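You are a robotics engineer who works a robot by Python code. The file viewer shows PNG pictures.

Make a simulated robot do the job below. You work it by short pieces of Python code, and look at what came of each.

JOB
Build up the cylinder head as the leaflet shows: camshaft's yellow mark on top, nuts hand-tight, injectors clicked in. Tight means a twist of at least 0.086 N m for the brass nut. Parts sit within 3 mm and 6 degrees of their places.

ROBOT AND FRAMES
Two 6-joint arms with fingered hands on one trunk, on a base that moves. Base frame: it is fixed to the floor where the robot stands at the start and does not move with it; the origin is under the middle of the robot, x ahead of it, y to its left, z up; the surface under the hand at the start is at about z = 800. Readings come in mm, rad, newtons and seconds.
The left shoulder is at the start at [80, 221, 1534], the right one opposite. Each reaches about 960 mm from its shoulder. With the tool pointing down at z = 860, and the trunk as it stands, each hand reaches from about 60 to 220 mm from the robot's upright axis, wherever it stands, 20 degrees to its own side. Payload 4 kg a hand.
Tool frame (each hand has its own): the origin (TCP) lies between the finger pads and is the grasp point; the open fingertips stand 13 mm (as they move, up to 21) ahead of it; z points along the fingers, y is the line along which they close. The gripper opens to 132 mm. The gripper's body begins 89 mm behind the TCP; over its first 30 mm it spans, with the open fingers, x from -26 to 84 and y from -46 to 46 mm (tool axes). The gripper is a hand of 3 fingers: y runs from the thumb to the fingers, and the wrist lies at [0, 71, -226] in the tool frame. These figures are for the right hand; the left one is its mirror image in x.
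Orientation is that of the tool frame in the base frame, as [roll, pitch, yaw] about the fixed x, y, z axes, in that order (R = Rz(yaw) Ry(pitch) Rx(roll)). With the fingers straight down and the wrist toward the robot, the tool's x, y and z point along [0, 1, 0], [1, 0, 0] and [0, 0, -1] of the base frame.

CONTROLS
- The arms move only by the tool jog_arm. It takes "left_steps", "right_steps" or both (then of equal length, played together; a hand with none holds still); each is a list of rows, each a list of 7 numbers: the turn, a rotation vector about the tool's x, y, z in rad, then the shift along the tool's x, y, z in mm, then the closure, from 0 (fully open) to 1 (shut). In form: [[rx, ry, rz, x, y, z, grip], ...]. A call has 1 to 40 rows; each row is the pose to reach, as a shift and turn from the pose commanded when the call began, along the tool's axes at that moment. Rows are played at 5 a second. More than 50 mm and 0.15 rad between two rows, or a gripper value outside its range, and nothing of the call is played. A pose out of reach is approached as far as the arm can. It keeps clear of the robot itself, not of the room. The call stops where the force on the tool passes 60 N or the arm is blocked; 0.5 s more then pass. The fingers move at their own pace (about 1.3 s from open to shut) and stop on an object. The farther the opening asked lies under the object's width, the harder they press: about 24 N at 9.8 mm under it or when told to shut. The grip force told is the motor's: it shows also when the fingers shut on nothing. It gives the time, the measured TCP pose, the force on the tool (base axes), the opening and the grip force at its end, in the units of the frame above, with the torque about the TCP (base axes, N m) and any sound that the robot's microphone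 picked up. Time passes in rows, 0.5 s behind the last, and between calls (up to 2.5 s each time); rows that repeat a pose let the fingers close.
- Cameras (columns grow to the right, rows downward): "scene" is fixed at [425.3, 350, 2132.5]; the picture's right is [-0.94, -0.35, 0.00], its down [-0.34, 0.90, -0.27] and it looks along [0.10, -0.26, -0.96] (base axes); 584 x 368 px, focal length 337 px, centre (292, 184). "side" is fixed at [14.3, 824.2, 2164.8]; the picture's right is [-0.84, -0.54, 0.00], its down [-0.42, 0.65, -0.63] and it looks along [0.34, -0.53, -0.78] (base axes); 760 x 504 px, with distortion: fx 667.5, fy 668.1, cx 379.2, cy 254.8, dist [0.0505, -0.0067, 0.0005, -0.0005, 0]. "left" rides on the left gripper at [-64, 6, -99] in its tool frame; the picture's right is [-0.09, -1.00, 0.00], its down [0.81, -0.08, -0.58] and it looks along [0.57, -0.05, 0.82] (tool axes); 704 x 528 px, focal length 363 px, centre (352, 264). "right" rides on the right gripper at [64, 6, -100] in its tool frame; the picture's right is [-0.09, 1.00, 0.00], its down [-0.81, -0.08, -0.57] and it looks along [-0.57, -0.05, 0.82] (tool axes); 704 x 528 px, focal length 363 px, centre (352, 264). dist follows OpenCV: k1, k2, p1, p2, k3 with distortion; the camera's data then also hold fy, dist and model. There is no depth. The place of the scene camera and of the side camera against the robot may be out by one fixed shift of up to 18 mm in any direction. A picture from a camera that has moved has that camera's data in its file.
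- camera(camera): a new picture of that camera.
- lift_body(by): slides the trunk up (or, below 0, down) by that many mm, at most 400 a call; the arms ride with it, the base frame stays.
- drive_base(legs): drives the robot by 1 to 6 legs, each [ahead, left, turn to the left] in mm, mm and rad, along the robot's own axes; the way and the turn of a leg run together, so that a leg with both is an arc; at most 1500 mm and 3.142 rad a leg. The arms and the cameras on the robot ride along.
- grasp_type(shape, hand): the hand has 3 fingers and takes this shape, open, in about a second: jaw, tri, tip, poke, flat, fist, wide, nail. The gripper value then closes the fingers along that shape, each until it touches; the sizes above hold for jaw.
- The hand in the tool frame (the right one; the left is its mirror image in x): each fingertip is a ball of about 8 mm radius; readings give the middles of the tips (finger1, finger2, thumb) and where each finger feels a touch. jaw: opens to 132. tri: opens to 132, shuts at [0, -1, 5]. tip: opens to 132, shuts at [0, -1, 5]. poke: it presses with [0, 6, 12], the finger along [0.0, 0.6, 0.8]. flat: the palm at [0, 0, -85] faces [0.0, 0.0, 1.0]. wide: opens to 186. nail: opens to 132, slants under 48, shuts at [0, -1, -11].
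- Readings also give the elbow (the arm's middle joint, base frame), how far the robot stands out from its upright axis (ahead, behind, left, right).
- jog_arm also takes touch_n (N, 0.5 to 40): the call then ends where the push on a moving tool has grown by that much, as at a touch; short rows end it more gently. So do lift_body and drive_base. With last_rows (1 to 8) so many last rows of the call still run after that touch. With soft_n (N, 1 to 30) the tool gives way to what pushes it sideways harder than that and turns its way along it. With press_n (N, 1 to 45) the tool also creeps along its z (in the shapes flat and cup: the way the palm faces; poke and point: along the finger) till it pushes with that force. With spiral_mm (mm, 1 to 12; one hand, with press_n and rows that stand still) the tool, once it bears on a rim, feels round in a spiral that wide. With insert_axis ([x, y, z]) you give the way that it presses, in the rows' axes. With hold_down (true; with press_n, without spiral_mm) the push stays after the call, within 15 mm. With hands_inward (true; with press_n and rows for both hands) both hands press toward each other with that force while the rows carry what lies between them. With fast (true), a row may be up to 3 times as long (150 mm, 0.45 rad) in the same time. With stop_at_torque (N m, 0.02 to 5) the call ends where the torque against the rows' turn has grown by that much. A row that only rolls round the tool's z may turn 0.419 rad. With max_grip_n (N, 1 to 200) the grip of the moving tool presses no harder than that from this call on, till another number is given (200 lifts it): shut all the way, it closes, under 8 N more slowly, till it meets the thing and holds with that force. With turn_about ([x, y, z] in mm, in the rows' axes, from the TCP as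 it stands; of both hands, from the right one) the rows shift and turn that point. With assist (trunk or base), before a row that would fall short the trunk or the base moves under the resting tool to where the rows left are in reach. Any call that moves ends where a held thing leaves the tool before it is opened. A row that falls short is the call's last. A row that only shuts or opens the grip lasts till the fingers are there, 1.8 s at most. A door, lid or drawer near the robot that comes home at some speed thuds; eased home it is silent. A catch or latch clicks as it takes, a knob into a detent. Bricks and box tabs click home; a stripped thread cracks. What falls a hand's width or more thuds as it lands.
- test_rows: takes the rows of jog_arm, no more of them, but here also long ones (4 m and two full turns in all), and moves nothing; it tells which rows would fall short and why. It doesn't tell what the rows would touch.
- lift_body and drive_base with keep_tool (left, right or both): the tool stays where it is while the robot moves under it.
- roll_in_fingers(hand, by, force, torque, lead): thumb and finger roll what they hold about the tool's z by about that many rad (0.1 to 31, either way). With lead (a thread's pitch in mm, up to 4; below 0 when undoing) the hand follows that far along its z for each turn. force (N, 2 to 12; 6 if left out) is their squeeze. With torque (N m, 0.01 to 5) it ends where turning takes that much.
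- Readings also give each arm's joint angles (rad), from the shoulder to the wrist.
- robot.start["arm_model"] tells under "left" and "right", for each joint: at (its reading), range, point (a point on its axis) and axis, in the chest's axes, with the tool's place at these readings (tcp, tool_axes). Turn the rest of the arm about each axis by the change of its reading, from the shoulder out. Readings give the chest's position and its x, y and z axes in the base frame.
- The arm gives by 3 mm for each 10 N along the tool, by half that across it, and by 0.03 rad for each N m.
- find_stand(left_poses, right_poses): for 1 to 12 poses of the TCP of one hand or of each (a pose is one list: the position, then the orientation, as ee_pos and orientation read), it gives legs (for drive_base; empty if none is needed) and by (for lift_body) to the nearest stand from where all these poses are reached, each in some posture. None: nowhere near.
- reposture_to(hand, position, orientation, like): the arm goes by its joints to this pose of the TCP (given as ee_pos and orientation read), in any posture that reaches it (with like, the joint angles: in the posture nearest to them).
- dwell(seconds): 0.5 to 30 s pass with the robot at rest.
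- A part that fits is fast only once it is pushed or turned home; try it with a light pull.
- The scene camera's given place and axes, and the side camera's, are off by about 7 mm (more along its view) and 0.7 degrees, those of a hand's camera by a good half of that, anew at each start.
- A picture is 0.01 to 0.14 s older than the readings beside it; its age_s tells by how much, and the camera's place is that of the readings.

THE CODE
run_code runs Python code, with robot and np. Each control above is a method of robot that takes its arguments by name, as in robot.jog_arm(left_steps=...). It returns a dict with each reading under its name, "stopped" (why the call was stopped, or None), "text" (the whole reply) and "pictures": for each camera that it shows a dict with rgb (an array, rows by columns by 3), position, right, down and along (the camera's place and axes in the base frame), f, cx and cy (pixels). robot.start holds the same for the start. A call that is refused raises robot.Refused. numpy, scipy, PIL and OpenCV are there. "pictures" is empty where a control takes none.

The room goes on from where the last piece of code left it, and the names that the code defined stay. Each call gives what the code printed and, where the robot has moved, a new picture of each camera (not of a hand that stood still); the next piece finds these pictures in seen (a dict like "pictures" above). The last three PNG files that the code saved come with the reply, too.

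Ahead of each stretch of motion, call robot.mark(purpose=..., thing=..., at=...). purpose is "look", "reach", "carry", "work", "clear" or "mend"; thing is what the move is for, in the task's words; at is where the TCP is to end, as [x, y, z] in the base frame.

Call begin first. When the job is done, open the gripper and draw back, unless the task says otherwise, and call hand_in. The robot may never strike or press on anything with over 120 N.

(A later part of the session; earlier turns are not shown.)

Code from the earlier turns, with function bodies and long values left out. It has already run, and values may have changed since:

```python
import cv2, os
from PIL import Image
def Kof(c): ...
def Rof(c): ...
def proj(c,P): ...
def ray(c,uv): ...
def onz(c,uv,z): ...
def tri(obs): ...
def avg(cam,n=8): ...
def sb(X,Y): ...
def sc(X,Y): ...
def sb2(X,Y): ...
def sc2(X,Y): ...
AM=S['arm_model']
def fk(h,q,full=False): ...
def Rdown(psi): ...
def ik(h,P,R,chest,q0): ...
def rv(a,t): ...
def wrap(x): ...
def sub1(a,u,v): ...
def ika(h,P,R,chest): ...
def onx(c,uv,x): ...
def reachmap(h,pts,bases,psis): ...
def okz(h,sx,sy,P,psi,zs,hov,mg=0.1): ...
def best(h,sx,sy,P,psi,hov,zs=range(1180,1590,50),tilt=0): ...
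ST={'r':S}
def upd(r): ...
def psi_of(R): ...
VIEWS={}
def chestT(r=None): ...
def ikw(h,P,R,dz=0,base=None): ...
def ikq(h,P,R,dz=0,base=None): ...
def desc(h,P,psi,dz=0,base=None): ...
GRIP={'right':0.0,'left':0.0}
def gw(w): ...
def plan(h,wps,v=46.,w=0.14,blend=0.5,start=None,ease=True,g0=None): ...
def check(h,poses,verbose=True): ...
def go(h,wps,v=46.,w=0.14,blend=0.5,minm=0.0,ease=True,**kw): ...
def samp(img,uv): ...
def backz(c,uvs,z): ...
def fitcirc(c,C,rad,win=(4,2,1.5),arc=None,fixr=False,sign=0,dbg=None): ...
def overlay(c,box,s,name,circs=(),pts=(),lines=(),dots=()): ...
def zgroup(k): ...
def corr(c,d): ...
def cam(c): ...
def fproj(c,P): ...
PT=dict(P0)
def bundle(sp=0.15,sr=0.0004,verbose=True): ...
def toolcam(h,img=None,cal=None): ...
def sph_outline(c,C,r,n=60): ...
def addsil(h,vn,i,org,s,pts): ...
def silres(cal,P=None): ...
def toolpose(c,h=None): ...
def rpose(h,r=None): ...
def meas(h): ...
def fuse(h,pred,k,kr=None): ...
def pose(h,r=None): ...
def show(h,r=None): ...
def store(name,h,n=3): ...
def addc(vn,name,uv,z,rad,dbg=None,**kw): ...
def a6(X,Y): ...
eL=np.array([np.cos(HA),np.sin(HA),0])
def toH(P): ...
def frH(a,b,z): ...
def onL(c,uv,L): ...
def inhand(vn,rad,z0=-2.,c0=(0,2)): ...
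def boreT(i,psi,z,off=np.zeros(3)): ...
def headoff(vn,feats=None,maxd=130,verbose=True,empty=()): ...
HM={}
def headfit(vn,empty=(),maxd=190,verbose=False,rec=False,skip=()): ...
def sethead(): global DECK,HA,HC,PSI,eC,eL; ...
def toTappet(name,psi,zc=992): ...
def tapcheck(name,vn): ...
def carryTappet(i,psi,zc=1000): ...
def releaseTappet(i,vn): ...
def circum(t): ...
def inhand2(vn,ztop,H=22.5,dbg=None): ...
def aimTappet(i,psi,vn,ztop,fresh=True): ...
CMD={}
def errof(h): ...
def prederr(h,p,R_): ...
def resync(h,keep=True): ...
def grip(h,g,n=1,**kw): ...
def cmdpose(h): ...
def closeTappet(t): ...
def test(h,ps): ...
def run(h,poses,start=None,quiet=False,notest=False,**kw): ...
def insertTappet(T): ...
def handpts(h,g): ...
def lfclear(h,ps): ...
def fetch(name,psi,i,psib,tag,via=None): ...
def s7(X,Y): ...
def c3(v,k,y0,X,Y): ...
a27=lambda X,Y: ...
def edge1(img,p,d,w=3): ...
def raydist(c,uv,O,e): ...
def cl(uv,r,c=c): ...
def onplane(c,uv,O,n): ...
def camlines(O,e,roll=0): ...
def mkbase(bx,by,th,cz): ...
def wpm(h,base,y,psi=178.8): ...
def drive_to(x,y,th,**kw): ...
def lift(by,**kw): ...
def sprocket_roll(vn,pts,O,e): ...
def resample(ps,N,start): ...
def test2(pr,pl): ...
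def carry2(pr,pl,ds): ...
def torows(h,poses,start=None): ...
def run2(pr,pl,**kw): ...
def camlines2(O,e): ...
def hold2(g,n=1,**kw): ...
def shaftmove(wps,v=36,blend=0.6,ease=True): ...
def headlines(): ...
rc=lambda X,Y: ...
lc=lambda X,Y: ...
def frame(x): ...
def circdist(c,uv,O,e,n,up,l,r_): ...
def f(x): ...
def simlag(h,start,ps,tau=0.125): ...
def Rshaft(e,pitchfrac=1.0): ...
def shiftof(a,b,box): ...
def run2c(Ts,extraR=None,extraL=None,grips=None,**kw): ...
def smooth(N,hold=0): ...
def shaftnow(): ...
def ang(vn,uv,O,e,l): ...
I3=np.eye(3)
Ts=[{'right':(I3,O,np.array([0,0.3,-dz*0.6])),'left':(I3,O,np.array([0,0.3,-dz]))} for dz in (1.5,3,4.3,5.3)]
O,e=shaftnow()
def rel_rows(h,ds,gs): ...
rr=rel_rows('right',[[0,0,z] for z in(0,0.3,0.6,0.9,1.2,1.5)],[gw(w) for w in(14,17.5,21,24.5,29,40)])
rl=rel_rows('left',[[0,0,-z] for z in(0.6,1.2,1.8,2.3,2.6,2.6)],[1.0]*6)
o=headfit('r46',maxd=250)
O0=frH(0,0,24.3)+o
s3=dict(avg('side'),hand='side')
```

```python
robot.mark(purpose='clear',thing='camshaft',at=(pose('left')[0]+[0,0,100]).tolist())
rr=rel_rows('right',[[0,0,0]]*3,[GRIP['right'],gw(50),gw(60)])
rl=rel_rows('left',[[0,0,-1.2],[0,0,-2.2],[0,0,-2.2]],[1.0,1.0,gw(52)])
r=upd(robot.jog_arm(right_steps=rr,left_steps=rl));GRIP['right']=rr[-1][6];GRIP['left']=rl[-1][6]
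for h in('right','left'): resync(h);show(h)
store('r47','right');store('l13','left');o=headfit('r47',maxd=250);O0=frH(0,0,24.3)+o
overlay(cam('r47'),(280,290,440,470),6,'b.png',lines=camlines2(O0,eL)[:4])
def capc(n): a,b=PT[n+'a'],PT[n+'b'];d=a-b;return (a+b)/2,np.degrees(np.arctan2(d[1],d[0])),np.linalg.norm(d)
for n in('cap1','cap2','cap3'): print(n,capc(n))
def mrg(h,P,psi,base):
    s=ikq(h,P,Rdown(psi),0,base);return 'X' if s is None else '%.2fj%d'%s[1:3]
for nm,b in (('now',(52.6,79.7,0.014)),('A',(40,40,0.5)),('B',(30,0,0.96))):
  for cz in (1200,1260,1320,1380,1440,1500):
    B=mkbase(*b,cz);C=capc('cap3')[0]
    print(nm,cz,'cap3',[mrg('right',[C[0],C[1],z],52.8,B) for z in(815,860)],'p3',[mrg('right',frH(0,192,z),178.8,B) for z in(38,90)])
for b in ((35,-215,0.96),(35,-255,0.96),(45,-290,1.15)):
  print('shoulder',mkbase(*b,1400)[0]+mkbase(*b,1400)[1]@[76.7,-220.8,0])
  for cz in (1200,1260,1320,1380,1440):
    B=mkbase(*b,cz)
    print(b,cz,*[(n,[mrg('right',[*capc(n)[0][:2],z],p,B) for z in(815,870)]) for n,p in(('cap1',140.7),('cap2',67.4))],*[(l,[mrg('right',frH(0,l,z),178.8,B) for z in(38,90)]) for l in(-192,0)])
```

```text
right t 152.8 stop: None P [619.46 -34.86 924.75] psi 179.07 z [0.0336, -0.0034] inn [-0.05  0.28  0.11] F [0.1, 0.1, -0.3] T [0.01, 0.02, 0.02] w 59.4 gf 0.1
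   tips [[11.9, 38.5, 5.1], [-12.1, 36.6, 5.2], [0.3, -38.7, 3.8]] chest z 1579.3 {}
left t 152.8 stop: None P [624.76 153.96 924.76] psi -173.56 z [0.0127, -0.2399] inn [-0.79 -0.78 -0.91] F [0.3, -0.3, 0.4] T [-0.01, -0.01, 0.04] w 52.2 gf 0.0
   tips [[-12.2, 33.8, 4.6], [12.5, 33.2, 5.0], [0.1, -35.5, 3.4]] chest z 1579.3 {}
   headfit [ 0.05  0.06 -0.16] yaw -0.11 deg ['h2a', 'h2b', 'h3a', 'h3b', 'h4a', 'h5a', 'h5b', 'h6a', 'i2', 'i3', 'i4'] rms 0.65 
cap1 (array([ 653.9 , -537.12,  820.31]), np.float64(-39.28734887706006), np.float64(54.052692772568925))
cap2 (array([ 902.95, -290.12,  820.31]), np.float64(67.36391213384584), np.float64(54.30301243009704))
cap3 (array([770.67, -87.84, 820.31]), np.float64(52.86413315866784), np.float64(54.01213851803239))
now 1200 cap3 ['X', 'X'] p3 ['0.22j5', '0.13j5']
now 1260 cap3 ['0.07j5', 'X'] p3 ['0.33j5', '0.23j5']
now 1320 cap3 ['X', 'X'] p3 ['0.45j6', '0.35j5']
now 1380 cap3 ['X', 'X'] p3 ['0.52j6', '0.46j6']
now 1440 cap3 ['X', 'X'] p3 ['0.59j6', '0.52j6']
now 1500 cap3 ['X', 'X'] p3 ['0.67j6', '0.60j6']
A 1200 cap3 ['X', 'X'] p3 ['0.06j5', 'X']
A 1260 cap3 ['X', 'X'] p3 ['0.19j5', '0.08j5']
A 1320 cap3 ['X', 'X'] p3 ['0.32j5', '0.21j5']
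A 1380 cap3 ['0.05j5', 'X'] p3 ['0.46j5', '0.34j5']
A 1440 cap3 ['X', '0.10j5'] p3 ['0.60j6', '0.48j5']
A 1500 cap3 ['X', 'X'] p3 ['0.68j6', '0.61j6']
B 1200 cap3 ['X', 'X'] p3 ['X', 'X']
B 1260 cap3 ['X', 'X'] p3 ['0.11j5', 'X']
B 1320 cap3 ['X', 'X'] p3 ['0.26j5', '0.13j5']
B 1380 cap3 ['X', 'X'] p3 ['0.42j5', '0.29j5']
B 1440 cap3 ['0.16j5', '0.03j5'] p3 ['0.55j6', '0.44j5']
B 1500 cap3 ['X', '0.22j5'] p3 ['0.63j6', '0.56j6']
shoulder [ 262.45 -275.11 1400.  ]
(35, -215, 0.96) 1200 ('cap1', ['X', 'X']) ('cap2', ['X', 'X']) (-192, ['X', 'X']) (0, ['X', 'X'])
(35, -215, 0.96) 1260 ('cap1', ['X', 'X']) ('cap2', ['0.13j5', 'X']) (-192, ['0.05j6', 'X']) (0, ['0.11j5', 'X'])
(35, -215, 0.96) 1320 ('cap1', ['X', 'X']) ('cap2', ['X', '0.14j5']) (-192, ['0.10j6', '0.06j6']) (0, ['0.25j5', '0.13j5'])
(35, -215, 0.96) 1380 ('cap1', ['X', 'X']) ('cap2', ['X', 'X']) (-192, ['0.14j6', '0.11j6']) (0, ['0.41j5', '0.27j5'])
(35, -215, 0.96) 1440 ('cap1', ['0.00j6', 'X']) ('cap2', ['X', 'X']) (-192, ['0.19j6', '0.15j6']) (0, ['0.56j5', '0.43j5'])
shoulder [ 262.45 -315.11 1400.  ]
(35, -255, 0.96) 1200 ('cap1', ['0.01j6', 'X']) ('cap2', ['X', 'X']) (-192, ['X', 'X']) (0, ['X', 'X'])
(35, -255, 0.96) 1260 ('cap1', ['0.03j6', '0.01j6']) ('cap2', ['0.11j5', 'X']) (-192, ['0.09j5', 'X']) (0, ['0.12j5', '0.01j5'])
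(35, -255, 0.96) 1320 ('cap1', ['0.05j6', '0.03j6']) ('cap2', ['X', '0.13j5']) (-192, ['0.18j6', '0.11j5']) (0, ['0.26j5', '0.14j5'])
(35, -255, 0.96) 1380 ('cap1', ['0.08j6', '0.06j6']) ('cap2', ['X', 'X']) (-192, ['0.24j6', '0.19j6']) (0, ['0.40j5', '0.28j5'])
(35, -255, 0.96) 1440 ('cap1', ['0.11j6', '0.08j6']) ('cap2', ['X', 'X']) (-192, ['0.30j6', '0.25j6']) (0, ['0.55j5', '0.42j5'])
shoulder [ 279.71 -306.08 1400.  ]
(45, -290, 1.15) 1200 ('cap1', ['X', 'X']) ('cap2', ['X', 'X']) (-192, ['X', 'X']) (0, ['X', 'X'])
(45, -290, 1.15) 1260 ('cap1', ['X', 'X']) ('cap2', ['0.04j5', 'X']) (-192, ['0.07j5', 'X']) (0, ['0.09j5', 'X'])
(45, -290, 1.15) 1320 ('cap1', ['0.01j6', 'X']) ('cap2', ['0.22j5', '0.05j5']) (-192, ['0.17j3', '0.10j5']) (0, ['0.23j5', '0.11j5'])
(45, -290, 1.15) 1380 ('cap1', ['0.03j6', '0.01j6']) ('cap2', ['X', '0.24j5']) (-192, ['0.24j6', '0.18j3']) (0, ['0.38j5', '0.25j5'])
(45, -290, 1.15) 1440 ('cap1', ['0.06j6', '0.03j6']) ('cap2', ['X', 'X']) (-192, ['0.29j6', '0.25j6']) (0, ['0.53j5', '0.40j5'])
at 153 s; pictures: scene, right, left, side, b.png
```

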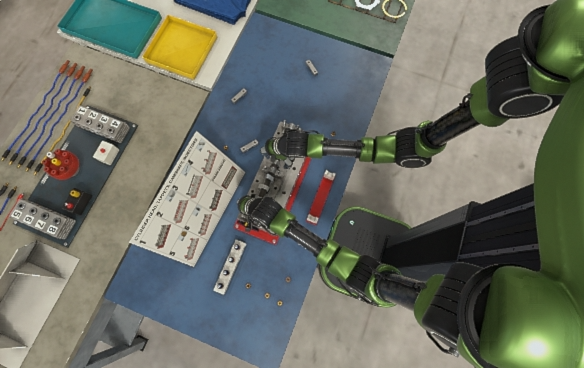

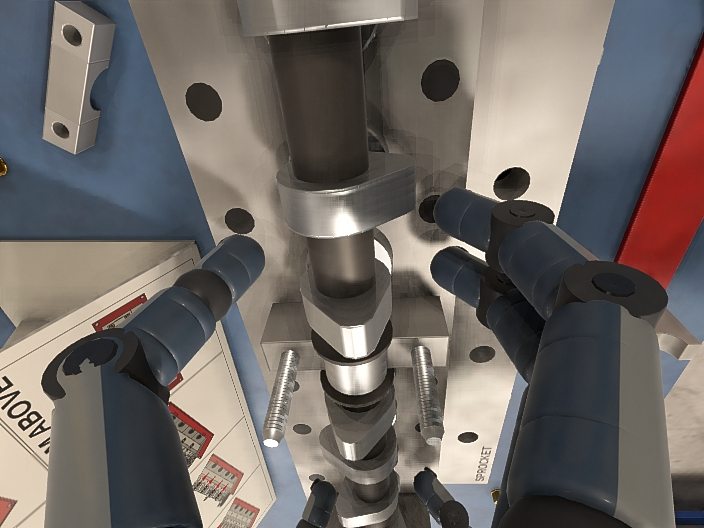

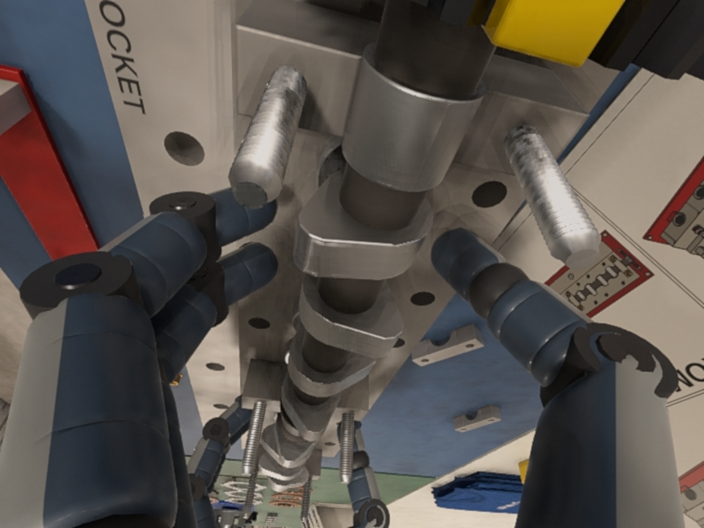

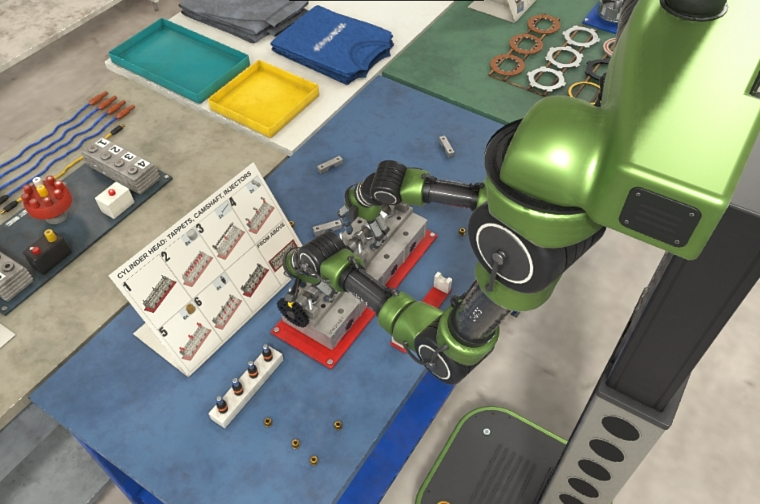

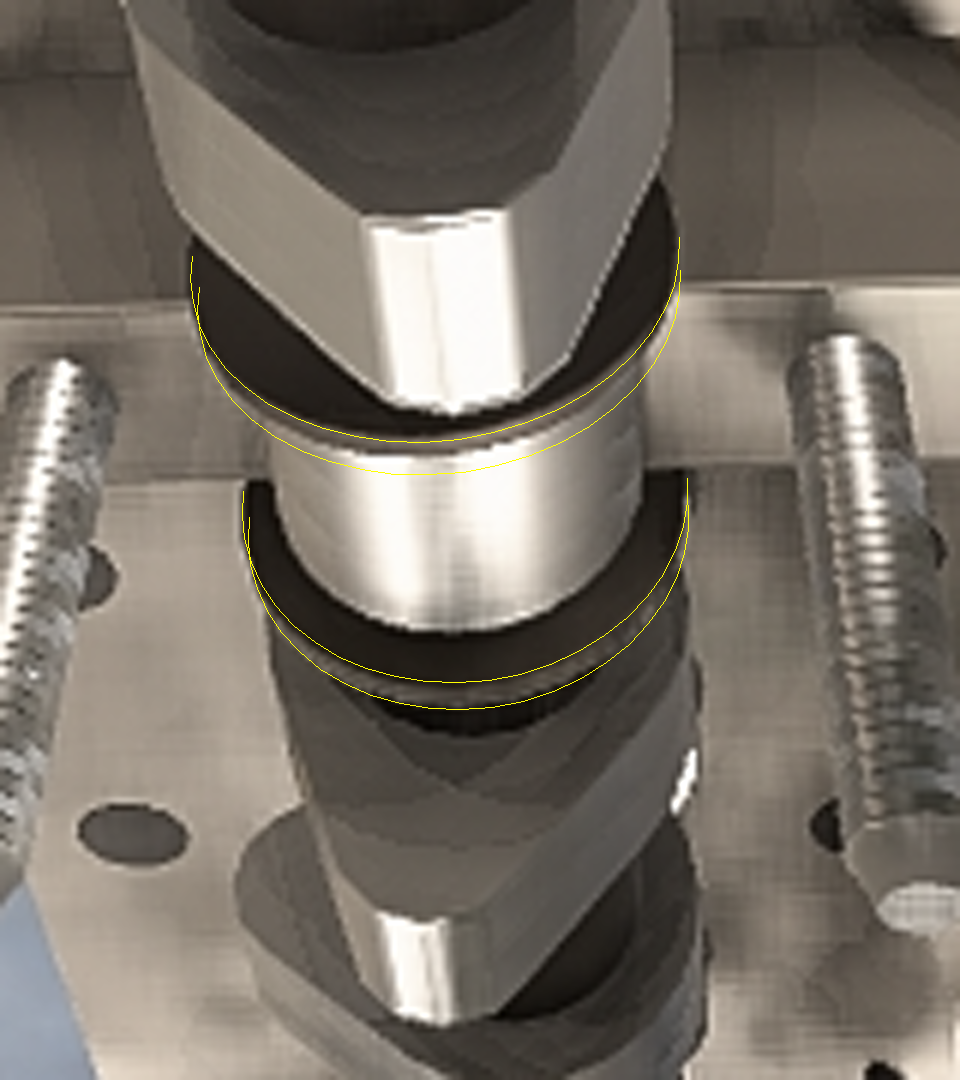

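```python
import inspect
import time
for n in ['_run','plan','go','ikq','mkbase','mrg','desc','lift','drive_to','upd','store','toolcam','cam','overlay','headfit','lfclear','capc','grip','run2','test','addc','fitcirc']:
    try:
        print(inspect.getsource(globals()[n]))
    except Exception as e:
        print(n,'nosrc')
a=avg('scene',6); b=avg('side',6)
print(type(a), a.keys() if isinstance(a,dict) else a.shape)
```

```text
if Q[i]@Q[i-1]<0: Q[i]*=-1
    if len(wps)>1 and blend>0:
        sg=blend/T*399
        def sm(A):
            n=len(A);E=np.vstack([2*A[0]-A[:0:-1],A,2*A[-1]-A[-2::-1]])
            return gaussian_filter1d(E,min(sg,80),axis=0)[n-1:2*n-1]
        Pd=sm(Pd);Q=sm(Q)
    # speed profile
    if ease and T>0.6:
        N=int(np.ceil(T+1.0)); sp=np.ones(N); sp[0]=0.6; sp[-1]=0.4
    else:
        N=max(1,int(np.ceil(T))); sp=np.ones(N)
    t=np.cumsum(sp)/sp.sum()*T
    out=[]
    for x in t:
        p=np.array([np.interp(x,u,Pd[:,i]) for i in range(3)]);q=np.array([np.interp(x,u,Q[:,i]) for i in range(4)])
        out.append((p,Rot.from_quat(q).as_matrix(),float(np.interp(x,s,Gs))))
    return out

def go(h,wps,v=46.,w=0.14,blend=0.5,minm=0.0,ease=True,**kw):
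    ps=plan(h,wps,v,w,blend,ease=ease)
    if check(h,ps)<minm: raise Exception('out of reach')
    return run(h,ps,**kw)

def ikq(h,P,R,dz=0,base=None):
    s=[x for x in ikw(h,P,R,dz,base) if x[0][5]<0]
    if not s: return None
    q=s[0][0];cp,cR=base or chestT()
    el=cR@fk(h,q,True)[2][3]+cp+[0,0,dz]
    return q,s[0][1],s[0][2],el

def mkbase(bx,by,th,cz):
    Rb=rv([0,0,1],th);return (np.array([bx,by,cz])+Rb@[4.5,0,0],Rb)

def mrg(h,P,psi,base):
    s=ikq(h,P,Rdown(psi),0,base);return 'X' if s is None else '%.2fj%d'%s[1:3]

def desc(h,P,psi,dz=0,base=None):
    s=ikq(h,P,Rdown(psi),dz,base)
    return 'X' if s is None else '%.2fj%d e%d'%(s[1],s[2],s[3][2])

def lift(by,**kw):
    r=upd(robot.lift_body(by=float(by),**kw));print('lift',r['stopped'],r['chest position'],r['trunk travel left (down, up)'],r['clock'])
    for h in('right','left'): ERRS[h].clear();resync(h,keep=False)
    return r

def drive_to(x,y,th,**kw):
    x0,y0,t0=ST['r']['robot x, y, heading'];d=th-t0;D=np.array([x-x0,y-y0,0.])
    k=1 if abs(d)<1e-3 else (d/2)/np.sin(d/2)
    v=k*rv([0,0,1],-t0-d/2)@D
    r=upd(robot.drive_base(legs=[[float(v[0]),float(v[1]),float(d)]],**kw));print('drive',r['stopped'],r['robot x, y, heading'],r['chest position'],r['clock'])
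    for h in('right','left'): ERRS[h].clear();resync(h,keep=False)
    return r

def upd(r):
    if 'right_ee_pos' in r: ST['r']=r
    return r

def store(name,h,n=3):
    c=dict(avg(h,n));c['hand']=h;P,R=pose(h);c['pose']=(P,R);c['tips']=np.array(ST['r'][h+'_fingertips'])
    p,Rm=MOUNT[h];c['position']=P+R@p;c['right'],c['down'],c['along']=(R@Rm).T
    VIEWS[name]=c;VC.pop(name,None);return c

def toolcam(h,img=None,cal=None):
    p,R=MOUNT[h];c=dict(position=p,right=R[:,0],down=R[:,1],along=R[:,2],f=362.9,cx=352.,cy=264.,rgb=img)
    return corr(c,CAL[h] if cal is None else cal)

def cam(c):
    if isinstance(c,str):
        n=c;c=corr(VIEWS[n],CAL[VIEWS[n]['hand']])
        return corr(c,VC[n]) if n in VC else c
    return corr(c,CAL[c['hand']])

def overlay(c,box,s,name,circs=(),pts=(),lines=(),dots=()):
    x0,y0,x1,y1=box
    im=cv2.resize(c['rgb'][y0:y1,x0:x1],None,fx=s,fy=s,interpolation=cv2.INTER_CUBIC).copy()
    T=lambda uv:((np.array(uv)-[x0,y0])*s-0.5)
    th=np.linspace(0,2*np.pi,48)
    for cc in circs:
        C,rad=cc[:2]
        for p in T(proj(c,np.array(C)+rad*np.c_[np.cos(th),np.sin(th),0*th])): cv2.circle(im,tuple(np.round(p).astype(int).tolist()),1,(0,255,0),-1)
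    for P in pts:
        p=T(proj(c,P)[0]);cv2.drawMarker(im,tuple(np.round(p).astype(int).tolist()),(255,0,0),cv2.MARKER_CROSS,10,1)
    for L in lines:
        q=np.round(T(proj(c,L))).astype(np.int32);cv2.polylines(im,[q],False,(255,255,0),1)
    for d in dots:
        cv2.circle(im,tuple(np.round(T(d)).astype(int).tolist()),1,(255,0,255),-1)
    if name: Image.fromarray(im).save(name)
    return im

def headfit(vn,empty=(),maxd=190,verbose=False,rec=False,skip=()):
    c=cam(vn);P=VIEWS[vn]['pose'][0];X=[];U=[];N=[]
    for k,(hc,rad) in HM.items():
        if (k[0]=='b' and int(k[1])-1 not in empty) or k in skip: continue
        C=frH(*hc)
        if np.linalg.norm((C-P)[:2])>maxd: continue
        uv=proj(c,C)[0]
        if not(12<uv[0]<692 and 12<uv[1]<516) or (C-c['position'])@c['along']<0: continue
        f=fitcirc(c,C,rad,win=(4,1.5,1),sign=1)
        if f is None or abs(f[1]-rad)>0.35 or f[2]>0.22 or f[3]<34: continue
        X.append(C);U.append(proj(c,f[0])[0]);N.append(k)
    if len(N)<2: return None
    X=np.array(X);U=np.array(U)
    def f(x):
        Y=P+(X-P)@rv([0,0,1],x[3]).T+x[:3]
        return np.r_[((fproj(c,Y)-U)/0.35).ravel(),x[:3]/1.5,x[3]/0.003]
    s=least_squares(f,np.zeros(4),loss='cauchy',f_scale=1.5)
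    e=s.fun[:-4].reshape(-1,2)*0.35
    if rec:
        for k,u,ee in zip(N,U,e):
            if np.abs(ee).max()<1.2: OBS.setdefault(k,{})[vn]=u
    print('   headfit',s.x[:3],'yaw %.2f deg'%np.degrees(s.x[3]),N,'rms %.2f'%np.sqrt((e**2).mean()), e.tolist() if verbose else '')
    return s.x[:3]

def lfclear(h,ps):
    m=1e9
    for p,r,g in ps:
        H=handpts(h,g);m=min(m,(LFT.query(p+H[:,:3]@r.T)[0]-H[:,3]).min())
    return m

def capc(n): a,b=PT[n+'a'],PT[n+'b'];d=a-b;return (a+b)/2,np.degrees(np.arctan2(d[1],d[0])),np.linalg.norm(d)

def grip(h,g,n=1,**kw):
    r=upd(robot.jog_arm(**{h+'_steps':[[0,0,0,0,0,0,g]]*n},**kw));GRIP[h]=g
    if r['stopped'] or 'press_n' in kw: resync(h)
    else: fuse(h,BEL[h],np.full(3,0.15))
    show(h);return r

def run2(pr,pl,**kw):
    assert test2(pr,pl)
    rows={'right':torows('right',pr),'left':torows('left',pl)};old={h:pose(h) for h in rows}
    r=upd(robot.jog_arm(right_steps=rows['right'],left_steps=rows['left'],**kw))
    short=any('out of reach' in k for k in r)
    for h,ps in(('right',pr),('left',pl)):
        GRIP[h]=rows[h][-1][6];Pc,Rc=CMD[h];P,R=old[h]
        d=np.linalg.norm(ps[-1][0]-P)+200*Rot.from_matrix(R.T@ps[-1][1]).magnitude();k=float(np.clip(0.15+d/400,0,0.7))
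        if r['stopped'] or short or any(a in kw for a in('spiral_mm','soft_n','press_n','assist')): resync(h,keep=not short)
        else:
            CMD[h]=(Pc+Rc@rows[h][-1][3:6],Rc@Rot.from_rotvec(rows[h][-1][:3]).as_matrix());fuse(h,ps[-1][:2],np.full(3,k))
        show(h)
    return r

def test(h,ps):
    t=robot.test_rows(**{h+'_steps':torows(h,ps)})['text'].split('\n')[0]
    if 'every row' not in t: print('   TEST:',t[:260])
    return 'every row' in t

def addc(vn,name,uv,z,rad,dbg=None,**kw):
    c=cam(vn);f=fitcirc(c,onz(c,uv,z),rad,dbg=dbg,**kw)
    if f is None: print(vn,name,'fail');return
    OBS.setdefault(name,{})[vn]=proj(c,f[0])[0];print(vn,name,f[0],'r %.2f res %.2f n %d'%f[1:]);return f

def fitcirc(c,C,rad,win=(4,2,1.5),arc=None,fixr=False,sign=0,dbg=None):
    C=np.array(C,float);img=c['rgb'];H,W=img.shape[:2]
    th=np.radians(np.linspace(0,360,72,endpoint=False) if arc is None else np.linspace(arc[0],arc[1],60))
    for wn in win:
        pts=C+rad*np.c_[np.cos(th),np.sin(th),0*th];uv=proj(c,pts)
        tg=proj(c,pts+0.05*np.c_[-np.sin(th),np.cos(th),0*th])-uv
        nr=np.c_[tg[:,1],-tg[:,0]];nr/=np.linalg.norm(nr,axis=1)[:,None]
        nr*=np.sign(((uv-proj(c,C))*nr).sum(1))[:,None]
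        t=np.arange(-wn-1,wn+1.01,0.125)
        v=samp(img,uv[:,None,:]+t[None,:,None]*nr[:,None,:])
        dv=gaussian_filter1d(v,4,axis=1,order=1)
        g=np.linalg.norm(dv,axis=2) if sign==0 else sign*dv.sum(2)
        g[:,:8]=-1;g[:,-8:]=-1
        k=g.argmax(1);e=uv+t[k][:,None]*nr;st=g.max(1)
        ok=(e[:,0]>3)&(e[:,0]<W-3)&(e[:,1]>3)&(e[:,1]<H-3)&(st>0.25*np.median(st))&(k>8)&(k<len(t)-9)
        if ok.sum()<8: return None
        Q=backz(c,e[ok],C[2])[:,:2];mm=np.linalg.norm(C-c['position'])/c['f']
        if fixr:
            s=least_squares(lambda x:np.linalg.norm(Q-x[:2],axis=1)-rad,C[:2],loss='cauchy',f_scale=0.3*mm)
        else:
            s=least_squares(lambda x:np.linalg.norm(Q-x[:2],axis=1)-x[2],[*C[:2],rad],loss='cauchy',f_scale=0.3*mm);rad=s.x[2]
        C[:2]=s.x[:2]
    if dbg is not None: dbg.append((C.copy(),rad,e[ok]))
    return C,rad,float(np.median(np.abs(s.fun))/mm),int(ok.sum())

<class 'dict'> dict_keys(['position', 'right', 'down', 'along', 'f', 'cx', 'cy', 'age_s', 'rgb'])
at 153 s; pictures: none, as the robot has not moved
```

```python
Image.fromarray(cv2.resize(a['rgb'],None,fx=2,fy=2,interpolation=cv2.INTER_CUBIC)).save('s_scene.png')
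Image.fromarray(cv2.resize(b['rgb'],None,fx=2,fy=2,interpolation=cv2.INTER_CUBIC)).save('s_side.png')
```

```text
at 153 s; pictures: s_scene.png, s_side.png
```

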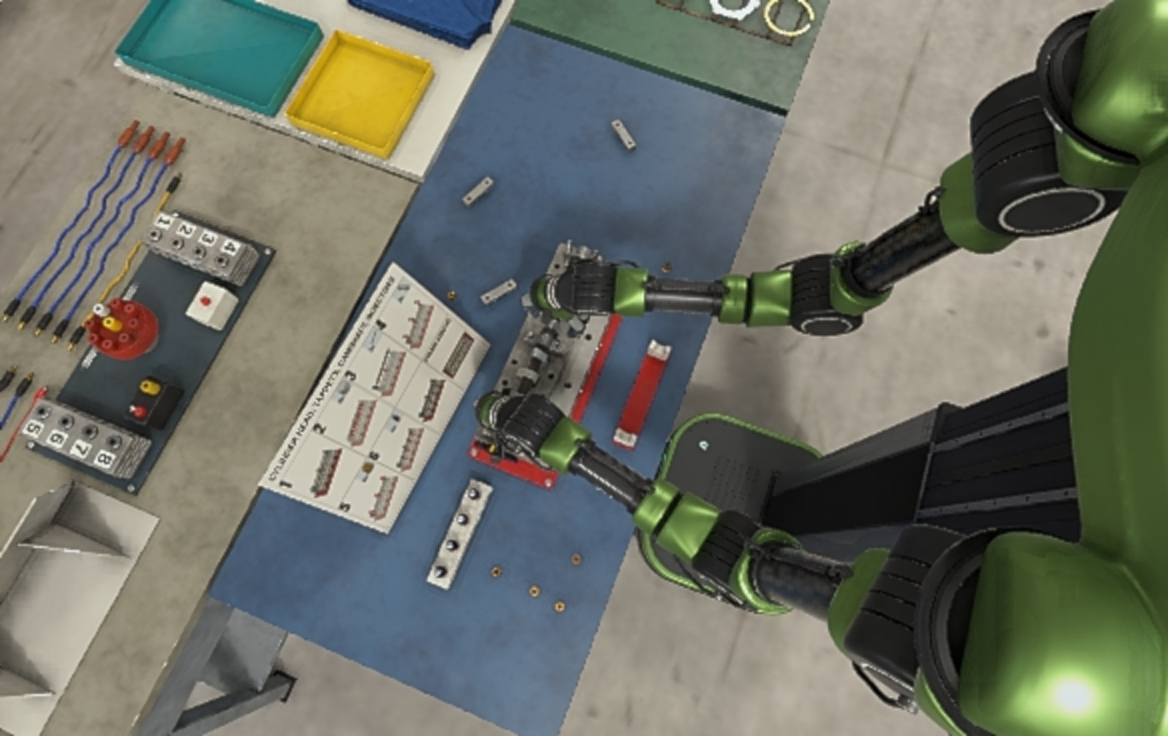

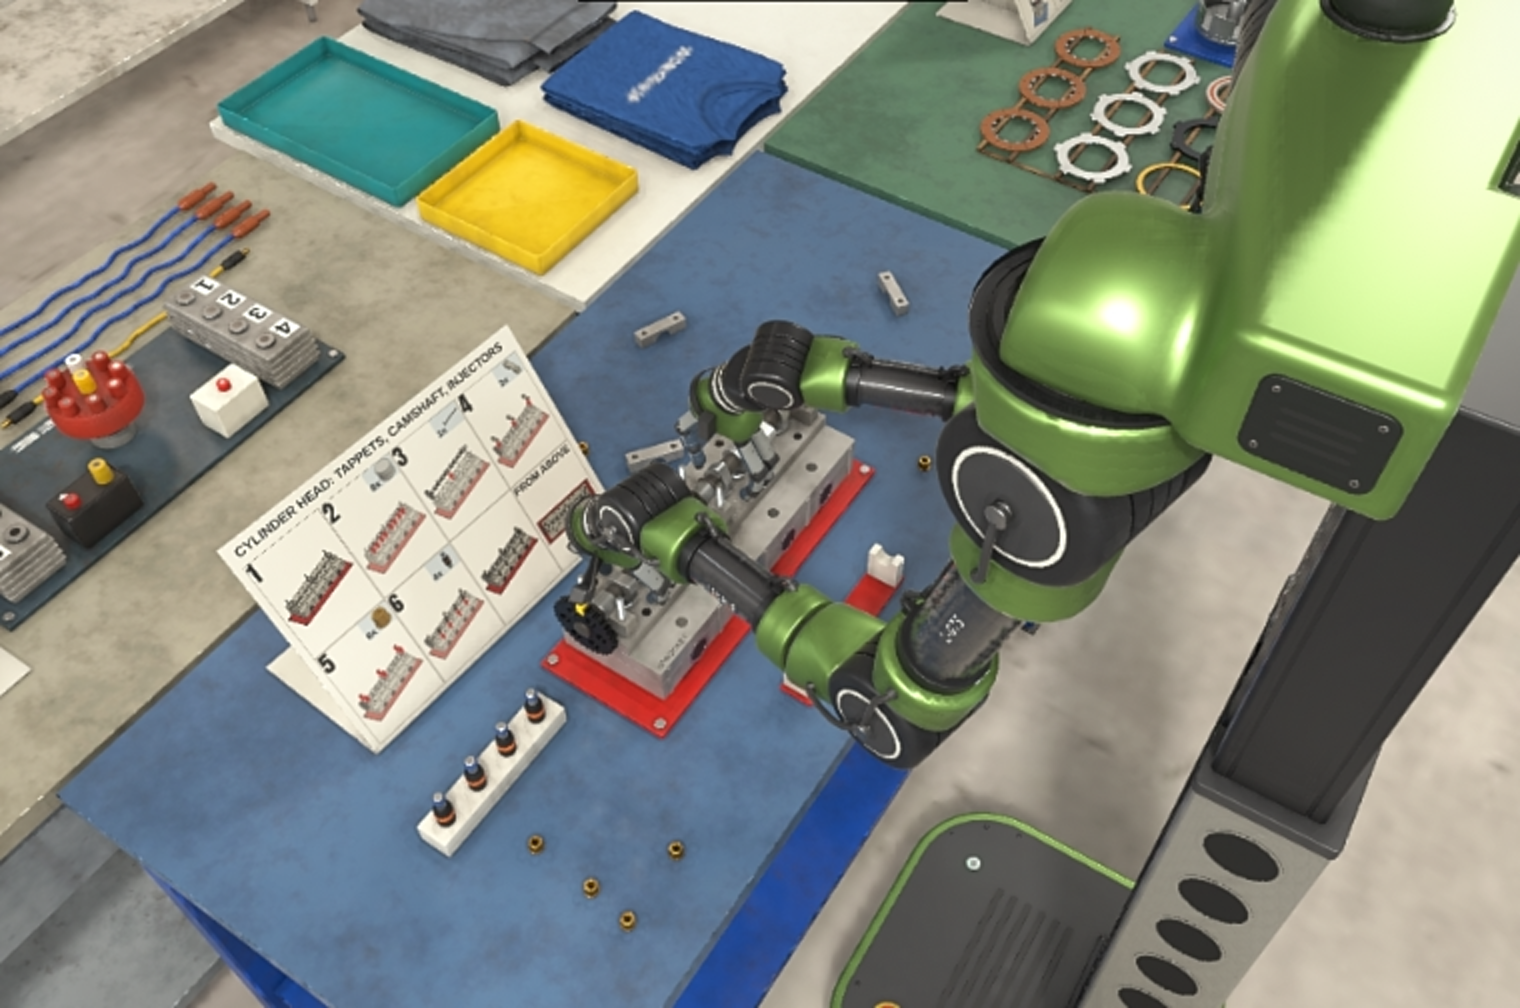

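```python
print(ST['r']['stands out'], ST['r']['trunk travel left (down, up)'], ST['r']['chest position'])
m=AM['right'];pt_=np.array(m['point']);print(pt_, m['range'], np.linalg.norm(pt_[3]-pt_[1]),np.linalg.norm(pt_[5]-pt_[3]))
def Rtilt(psi,ty,tx=0):
    # lean about closing axis; ty>0: wrist leans toward tool +x
    return Rdown(psi)@rv([0,1,0],np.radians(-ty))@rv([1,0,0],np.radians(tx))
R_=Rtilt(178.8,15);print(R_@[0,0,-226])
CAPS={'cap1':(np.array([653.9,-537.1,812]),140.7),'cap2':(np.array([903.0,-290.1,812]),67.4),'cap3':(np.array([770.7,-87.8,812]),52.9)}
PED={'p1':-192,'p2':0,'p3':192}
def mg1(h,P,R,base):
    s=ikq(h,P,R,0,base)
    if s is None: return -1
    q=s[0]
    return s[1]
def wd(h,P,R,base):
    cp,cR=base;sh=cp+cR@np.array(AM[h]['point'][1]);W=P+R@[0,71,-226];return np.linalg.norm(W-sh)
CZ=np.arange(1200,1585,20)
def actm(h,Ps,R,st):
    out=[]
    for cz in CZ:
        b=mkbase(*st,cz);m=min(mg1(h,P,R,b) for P in Ps)
        d=max(wd(h,P,R,b) for P in Ps)
        out.append(m)
    return np.array(out)
t0=time.time()
for st in [(52.6,79.7,0.014),(60,-160,0),(30,-250,0.6),(35,-300,0.96),(35,-340,0.96),(45,-380,1.15)]:
    print(st)
    for ty in (0,10,20):
        s='  ty %2d '%ty
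        for n,(C,ax) in CAPS.items():
            m=actm('right',[C,C+[0,0,45]],Rtilt(ax,ty),st);ok=CZ[m>0.1];s+='%s %.2f@%d[%s] '%(n,m.max(),CZ[m.argmax()],'%d-%d'%(ok.min(),ok.max()) if len(ok) else '')
        for n,L in PED.items():
            m=actm('right',[frH(0,L,33),frH(0,L,90)],Rtilt(178.8,ty),st);ok=CZ[m>0.1];s+='%s %.2f@%d[%s] '%(n,m.max(),CZ[m.argmax()],'%d-%d'%(ok.min(),ok.max()) if len(ok) else '')
        print(s)
print(time.time()-t0)
```

```text
[642.0, 290.0, 308.0, 308.0] [-831.0, 9.0] [59.0, 80.6, 1579.3]
[[  76.5 -220.9  103.9]
 [  76.7 -220.9    0.3]
 [ 116.6 -271.2  -92.1]
 [ 229.  -413.  -286. ]
 [ 297.2 -499.1 -322.8]
 [ 441.3 -681.6 -320.3]
 [ 396.6 -681.6 -374.1]] [[-1.8675, 1.8675], [-1.15192, 2.16421], [0.0, 0.0], [0.03491, 2.56563], [-2.86234, 2.86234], [-2.00713, 2.00713], [-3.00197, 3.00197]] 376.91562716342764 344.08391418373515
[ -1.22 -58.48 218.3 ]
(52.6, 79.7, 0.014)
  ty  0 cap1 -1.00@1200[] cap2 -1.00@1200[] cap3 -1.00@1200[] p1 -1.00@1200[] p2 0.30@1580[1300-1580] p3 0.71@1580[1200-1580] 
  ty 10 cap1 -1.00@1200[] cap2 -1.00@1200[] cap3 0.03@1320[] p1 0.02@1580[] p2 0.23@1580[1240-1580] p3 0.69@1580[1200-1580] 
  ty 20 cap1 0.07@1440[] cap2 -1.00@1200[] cap3 0.13@1360[1360-1360] p1 0.10@1580[] p2 0.25@1280[1220-1580] p3 0.65@1580[1200-1580] 
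(60, -160, 0)
  ty  0 cap1 0.57@1560[1200-1580] cap2 -1.00@1200[] cap3 -1.00@1200[] p1 0.42@1580[1260-1580] p2 0.75@1540[1200-1580] p3 0.33@1200[1200-1220] 
  ty 10 cap1 0.45@1580[1200-1580] cap2 -1.00@1200[] cap3 -1.00@1200[] p1 0.37@1580[1240-1580] p2 0.79@1580[1200-1580] p3 0.66@1300[1200-1380] 
  ty 20 cap1 0.30@1200[1200-1540] cap2 -1.00@1200[] cap3 -1.00@1200[] p1 0.33@1300[1220-1580] p2 0.78@1580[1200-1580] p3 0.80@1340[1200-1440] 
(30, -250, 0.6)
  ty  0 cap1 0.51@1580[1200-1580] cap2 -1.00@1200[] cap3 -1.00@1200[] p1 0.51@1580[1300-1580] p2 0.82@1580[1260-1580] p3 0.56@1360[1200-1400] 
  ty 10 cap1 0.32@1580[1200-1580] cap2 0.07@1220[] cap3 -1.00@1200[] p1 0.47@1580[1300-1580] p2 0.88@1580[1240-1580] p3 0.70@1420[1200-1460] 
  ty 20 cap1 0.25@1200[1200-1480] cap2 0.23@1300[1260-1300] cap3 -1.00@1200[] p1 0.40@1580[1260-1580] p2 0.89@1580[1200-1580] p3 0.86@1440[1200-1520] 
(35, -300, 0.96)
  ty  0 cap1 0.36@1580[1280-1580] cap2 0.00@1260[] cap3 -1.00@1200[] p1 0.50@1580[1320-1580] p2 0.75@1580[1300-1580] p3 0.62@1460[1200-1480] 
  ty 10 cap1 0.13@1300[1200-1580] cap2 0.18@1340[1320-1340] cap3 -1.00@1200[] p1 0.45@1580[1300-1580] p2 0.88@1580[1280-1580] p3 0.75@1480[1200-1540] 
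  ty 20 cap1 0.16@1200[1200-1280] cap2 0.29@1380[1300-1380] cap3 -1.00@1200[] p1 0.36@1460[1280-1580] p2 0.90@1580[1240-1580] p3 0.90@1500[1200-1580] 
(35, -340, 0.96)
  ty  0 cap1 0.51@1580[1200-1580] cap2 -1.00@1200[] cap3 -1.00@1200[] p1 0.60@1580[1320-1580] p2 0.76@1580[1280-1580] p3 0.57@1380[1200-1420] 
  ty 10 cap1 0.31@1580[1200-1580] cap2 0.13@1320[1320-1320] cap3 -1.00@1200[] p1 0.57@1580[1300-1580] p2 0.88@1580[1260-1580] p3 0.70@1440[1200-1480] 
  ty 20 cap1 0.23@1220[1200-1440] cap2 0.23@1360[1320-1360] cap3 -1.00@1200[] p1 0.51@1580[1280-1580] p2 0.98@1580[1220-1580] p3 0.86@1460[1200-1540] 
(45, -380, 1.15)
  ty  0 cap1 0.42@1560[1200-1580] cap2 -1.00@1200[] cap3 -1.00@1200[] p1 0.62@1580[1340-1580] p2 0.73@1580[1300-1580] p3 0.56@1400[1200-1440] 
  ty 10 cap1 0.25@1580[1200-1580] cap2 0.17@1360[1340-1360] cap3 -1.00@1200[] p1 0.59@1580[1320-1580] p2 0.85@1580[1280-1580] p3 0.72@1460[1200-1500] 
  ty 20 cap1 0.19@1220[1200-1380] cap2 0.29@1400[1340-1400] cap3 -1.00@1200[] p1 0.52@1580[1300-1580] p2 1.00@1580[1240-1580] p3 0.87@1480[1200-1540] 
11.180691480636597
at 153 s; pictures: none, as the robot has not moved
```

```python
CZ=np.arange(1240,1585,20)
for th,bx in [(0.7,28),(0.96,36),(1.2,50)]:
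  for by in (-160,-110,-60,-10):
    st=(bx,by,th);cp,cR=mkbase(*st,1400);print(st,'shoulder',np.round((cp+cR@AM['right']['point'][1])[:2]))
    for ty in (0,6,12):
        s='  ty %2d '%ty
        for n in('cap2','cap3'):
            C,ax=CAPS[n]
            m=actm('right',[C,C+[0,0,35]],Rtilt(ax,ty),st);ok=CZ[m>0.08];s+='%s %.2f@%d[%s] '%(n,m.max(),CZ[m.argmax()],'%d-%d'%(ok.min(),ok.max()) if len(ok) else '')
        for n in('p2','p3'):
            L=PED[n]
            m=actm('right',[frH(0,L,33),frH(0,L,90)],Rtilt(178.8,ty),st);ok=CZ[m>0.08];s+='%s %.2f@%d[%s] '%(n,m.max(),CZ[m.argmax()],'%d-%d'%(ok.min(),ok.max()) if len(ok) else '')
        print(s)
```

```text
(28, -160, 0.7) shoulder [ 232. -277.]
  ty  0 cap2 -1.00@1240[] cap3 -1.00@1240[] p2 0.68@1580[1300-1580] p3 0.74@1540[1240-1580] 
  ty  6 cap2 0.16@1260[1240-1260] cap3 -1.00@1240[] p2 0.68@1580[1280-1580] p3 0.82@1540[1240-1580] 
  ty 12 cap2 0.29@1320[1240-1320] cap3 -1.00@1240[] p2 0.68@1580[1260-1580] p3 0.89@1560[1240-1580] 
(28, -110, 0.7) shoulder [ 232. -227.]
  ty  0 cap2 -1.00@1240[] cap3 -1.00@1240[] p2 0.59@1580[1300-1580] p3 0.83@1580[1240-1580] 
  ty  6 cap2 0.24@1280[1240-1280] cap3 0.03@1420[] p2 0.58@1580[1300-1580] p3 0.89@1580[1240-1580] 
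  ty 12 cap2 0.33@1320[1240-1320] cap3 0.10@1440[1440-1440] p2 0.56@1580[1280-1580] p3 0.95@1580[1240-1580] 
(28, -60, 0.7) shoulder [ 232. -177.]
  ty  0 cap2 -1.00@1240[] cap3 0.02@1420[] p2 0.48@1580[1300-1580] p3 0.81@1580[1260-1580] 
  ty  6 cap2 0.30@1280[1240-1280] cap3 0.08@1440[1440-1440] p2 0.45@1580[1300-1580] p3 0.85@1580[1240-1580] 
  ty 12 cap2 0.38@1320[1240-1320] cap3 0.15@1460[1440-1460] p2 0.42@1580[1280-1580] p3 0.86@1580[1240-1580] 
(28, -10, 0.7) shoulder [ 232. -127.]
  ty  0 cap2 -1.00@1240[] cap3 0.09@1440[1440-1440] p2 0.35@1580[1300-1580] p3 0.76@1580[1280-1580] 
  ty  6 cap2 0.31@1260[1240-1260] cap3 0.16@1460[1440-1460] p2 0.31@1580[1300-1580] p3 0.76@1580[1260-1580] 
  ty 12 cap2 0.39@1300[1240-1320] cap3 0.23@1480[1440-1480] p2 0.25@1580[1300-1580] p3 0.76@1580[1260-1580] 
(36, -160, 0.96) shoulder [ 264. -220.]
  ty  0 cap2 0.19@1300[1260-1300] cap3 0.07@1460[] p2 0.62@1580[1320-1580] p3 0.77@1580[1260-1580] 
  ty  6 cap2 0.28@1340[1260-1340] cap3 0.07@1460[] p2 0.61@1580[1300-1580] p3 0.83@1580[1240-1580] 
  ty 12 cap2 0.39@1380[1240-1380] cap3 0.14@1480[1480-1480] p2 0.59@1580[1300-1580] p3 0.91@1580[1240-1580] 
(36, -110, 0.96) shoulder [ 264. -170.]
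  ty  0 cap2 0.24@1300[1240-1300] cap3 0.14@1480[1480-1480] p2 0.50@1580[1320-1580] p3 0.76@1580[1280-1580] 
  ty  6 cap2 0.33@1340[1240-1340] cap3 0.13@1480[1480-1480] p2 0.48@1580[1300-1580] p3 0.83@1580[1280-1580] 
  ty 12 cap2 0.44@1380[1240-1380] cap3 0.21@1500[1480-1500] p2 0.44@1580[1300-1580] p3 0.89@1580[1260-1580] 
(36, -60, 0.96) shoulder [ 264. -120.]
  ty  0 cap2 0.26@1280[1240-1280] cap3 0.14@1480[1480-1480] p2 0.37@1580[1320-1580] p3 0.77@1580[1300-1580] 
  ty  6 cap2 0.35@1320[1240-1340] cap3 0.21@1500[1460-1500] p2 0.32@1580[1320-1580] p3 0.79@1580[1280-1580] 
  ty 12 cap2 0.46@1360[1240-1380] cap3 0.29@1520[1460-1520] p2 0.26@1580[1300-1580] p3 0.80@1580[1280-1580] 
(36, -10, 0.96) shoulder [264. -70.]
  ty  0 cap2 0.30@1260[1240-1260] cap3 0.24@1500[1460-1500] p2 0.21@1580[1400-1580] p3 0.69@1580[1320-1580] 
  ty  6 cap2 0.38@1300[1240-1320] cap3 0.26@1520[1460-1520] p2 0.14@1580[1340-1580] p3 0.69@1580[1300-1580] 
  ty 12 cap2 0.48@1340[1240-1360] cap3 0.32@1520[1440-1520] p2 0.11@1340[1320-1440] p3 0.69@1580[1280-1580] 
(50, -160, 1.2) shoulder [ 285. -164.]
  ty  0 cap2 0.27@1340[1260-1340] cap3 0.14@1500[1500-1500] p2 0.53@1580[1320-1580] p3 0.73@1580[1300-1580] 
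  ty  6 cap2 0.38@1380[1260-1380] cap3 0.22@1520[1500-1520] p2 0.50@1580[1320-1580] p3 0.80@1580[1280-1580] 
  ty 12 cap2 0.44@1400[1240-1420] cap3 0.23@1520[1480-1520] p2 0.46@1580[1300-1580] p3 0.89@1580[1280-1580] 
(50, -110, 1.2) shoulder [ 285. -114.]
  ty  0 cap2 0.29@1320[1240-1340] cap3 0.23@1520[1480-1520] p2 0.38@1580[1320-1580] p3 0.74@1580[1320-1580] 
  ty  6 cap2 0.39@1360[1240-1380] cap3 0.23@1520[1480-1520] p2 0.33@1580[1340-1580] p3 0.81@1580[1300-1580] 
  ty 12 cap2 0.51@1400[1240-1400] cap3 0.32@1540[1480-1540] p2 0.27@1580[1340-1580] p3 0.82@1580[1280-1580] 
(50, -60, 1.2) shoulder [285. -64.]
  ty  0 cap2 0.33@1300[1240-1300] cap3 0.26@1520[1480-1520] p2 0.21@1580[1400-1580] p3 0.71@1580[1320-1580] 
  ty  6 cap2 0.42@1340[1240-1360] cap3 0.34@1540[1460-1540] p2 0.14@1580[1360-1580] p3 0.72@1580[1320-1580] 
  ty 12 cap2 0.43@1340[1240-1400] cap3 0.35@1540[1460-1540] p2 0.09@1380[1360-1400] p3 0.71@1580[1300-1580] 
(50, -10, 1.2) shoulder [285. -14.]
  ty  0 cap2 0.33@1260[1240-1280] cap3 0.31@1520[1460-1520] p2 0.00@1580[] p3 0.62@1580[1320-1580] 
  ty  6 cap2 0.35@1280[1240-1320] cap3 0.39@1540[1440-1540] p2 -1.00@1240[] p3 0.61@1580[1320-1580] 
  ty 12 cap2 0.36@1280[1240-1380] cap3 0.40@1540[1420-1560] p2 -1.00@1240[] p3 0.58@1580[1300-1580]
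at 153 s; pictures: none, as the robot has not moved
```

```python
print(HM); print(list(VIEWS.keys()))
for vn in VIEWS:
    c=cam(vn)
    if VIEWS[vn]['hand']!='right': continue
    uv=proj(c,CAPS['cap3'][0])[0]
    if 20<uv[0]<690 and 20<uv[1]<510 and (CAPS['cap3'][0]-c['position'])@c['along']>0: print(vn,np.round(uv),np.round(c['position']))
```

```text
{'b1': ((0, -160, 0), 17.78), 'b2': ((0, -120, 0), 17.78), 'b3': ((0, -72, 0), 17.78), 'b4': ((0, -32, 0), 17.78), 'b5': ((0, 32, 0), 17.78), 'b6': ((0, 72, 0), 17.78), 'b7': ((0, 120, 0), 17.78), 'b8': ((0, 160, 0), 17.78), 'h1a': ((42.1, -160, 0), 5.88), 'h1b': ((-33.9, -160, 0), 5.88), 'h2a': ((42.1, -96.7, 0), 5.88), 'h2b': ((-33.9, -96.7, 0), 5.88), 'h3a': ((42.1, -52, 0), 5.88), 'h3b': ((-33.9, -52, 0), 5.88), 'h4a': ((42.1, 52, 0), 5.88), 'h4b': ((-33.9, 52, 0), 5.88), 'h5a': ((42.1, 96, 0), 5.88), 'h5b': ((-33.9, 96, 0), 5.88), 'h6a': ((42.1, 160, 0), 5.88), 'h6b': ((-33.9, 160, 0), 5.88), 'i1': ((-68, -140, -18), 7.2), 'i2': ((-68, -52, -18), 7.2), 'i3': ((-68, 52, -18), 7.2), 'i4': ((-68, 140, -18), 7.2)}
['r1', 'r2', 'r3', 'side', 'scene', 'r4', 'r5', 'r6', 'r7', 'r8', 'r9', 'r10', 'r11', 'r12', 'r13', 'r14', 'r15a', 'r15b', 'r16', 'r17a', 'r17b', 'r18', 'r19a', 'r19', 'r19b', 'r20', 'r21a', 'r21b', 'r22', 'r23a', 'r23b', 'r24', 'r25a', 'r25b', 'r26', 'r27', 'r28', 'r29', 'r30', 'r31', 'r32', 'r33', 'l1', 'r34', 'l2', 'r35', 'l3', 'r36', 'l4', 'r37', 'l5', 'side2', 'scene2', 'r38', 'l6', 'r39', 'r40', 'r41', 'l7', 'r42', 'l8', 'side3', 'r43', 'l9', 'r44', 'l10', 'r45', 'l11', 'r46', 'l12', 'r47', 'l13']
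r2 [524. 370.] [ 644. -492. 1105.]
r3 [569. 464.] [ 644. -492.  990.]
r6 [176. 214.] [ 607. -211. 1084.]
r7 [188. 279.] [ 599. -215. 1036.]
r8 [184. 285.] [ 599. -216. 1028.]
r9 [179. 291.] [ 598. -215. 1021.]
r10 [179. 291.] [ 598. -215. 1021.]
r12 [141. 213.] [ 609. -176. 1034.]
r13 [130. 227.] [ 608. -178. 1020.]
r14 [130. 227.] [ 608. -178. 1020.]
r15b [101. 130.] [ 617. -128. 1034.]
r16 [ 83. 141.] [ 612. -130. 1021.]
r19 [461. 482.] [ 406. -435. 1028.]
r23a [420. 426.] [ 749. -287.  929.]
r25a [594. 329.] [ 847. -225.  927.]
r33 [ 24. 233.] [ 459.  -30. 1116.]
r37 [86. 48.] [ 590.  -89. 1100.]
r42 [118.  74.] [ 611. -105. 1083.]
r43 [89. 82.] [ 607. -105. 1039.]
r44 [78. 87.] [ 607. -105. 1028.]
r45 [77. 87.] [ 607. -105. 1027.]
r46 [77. 85.] [ 607. -104. 1028.]
r47 [77. 84.] [ 607. -104. 1029.]
at 153 s; pictures: none, as the robot has not moved
```

```python
def hl(C,z,l0=-215,l1=215): return np.array([frH(C,l,z) for l in np.linspace(l0,l1,30)])
def vis(c,L): 
    ok=((L-c['position'])@c['along'])>20;return L[ok]
for vn in ('r6','r25a','r23a'):
    c=cam(vn)
    overlay(c,(0,0,704,528),1.6,vn+'.png',lines=[vis(c,hl(C,z)) for C,z in((50,0),(60,0),(70,0),(60,-90),(90,-90))])
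```

```text
at 153 s; pictures: r6.png, r25a.png, r23a.png
```

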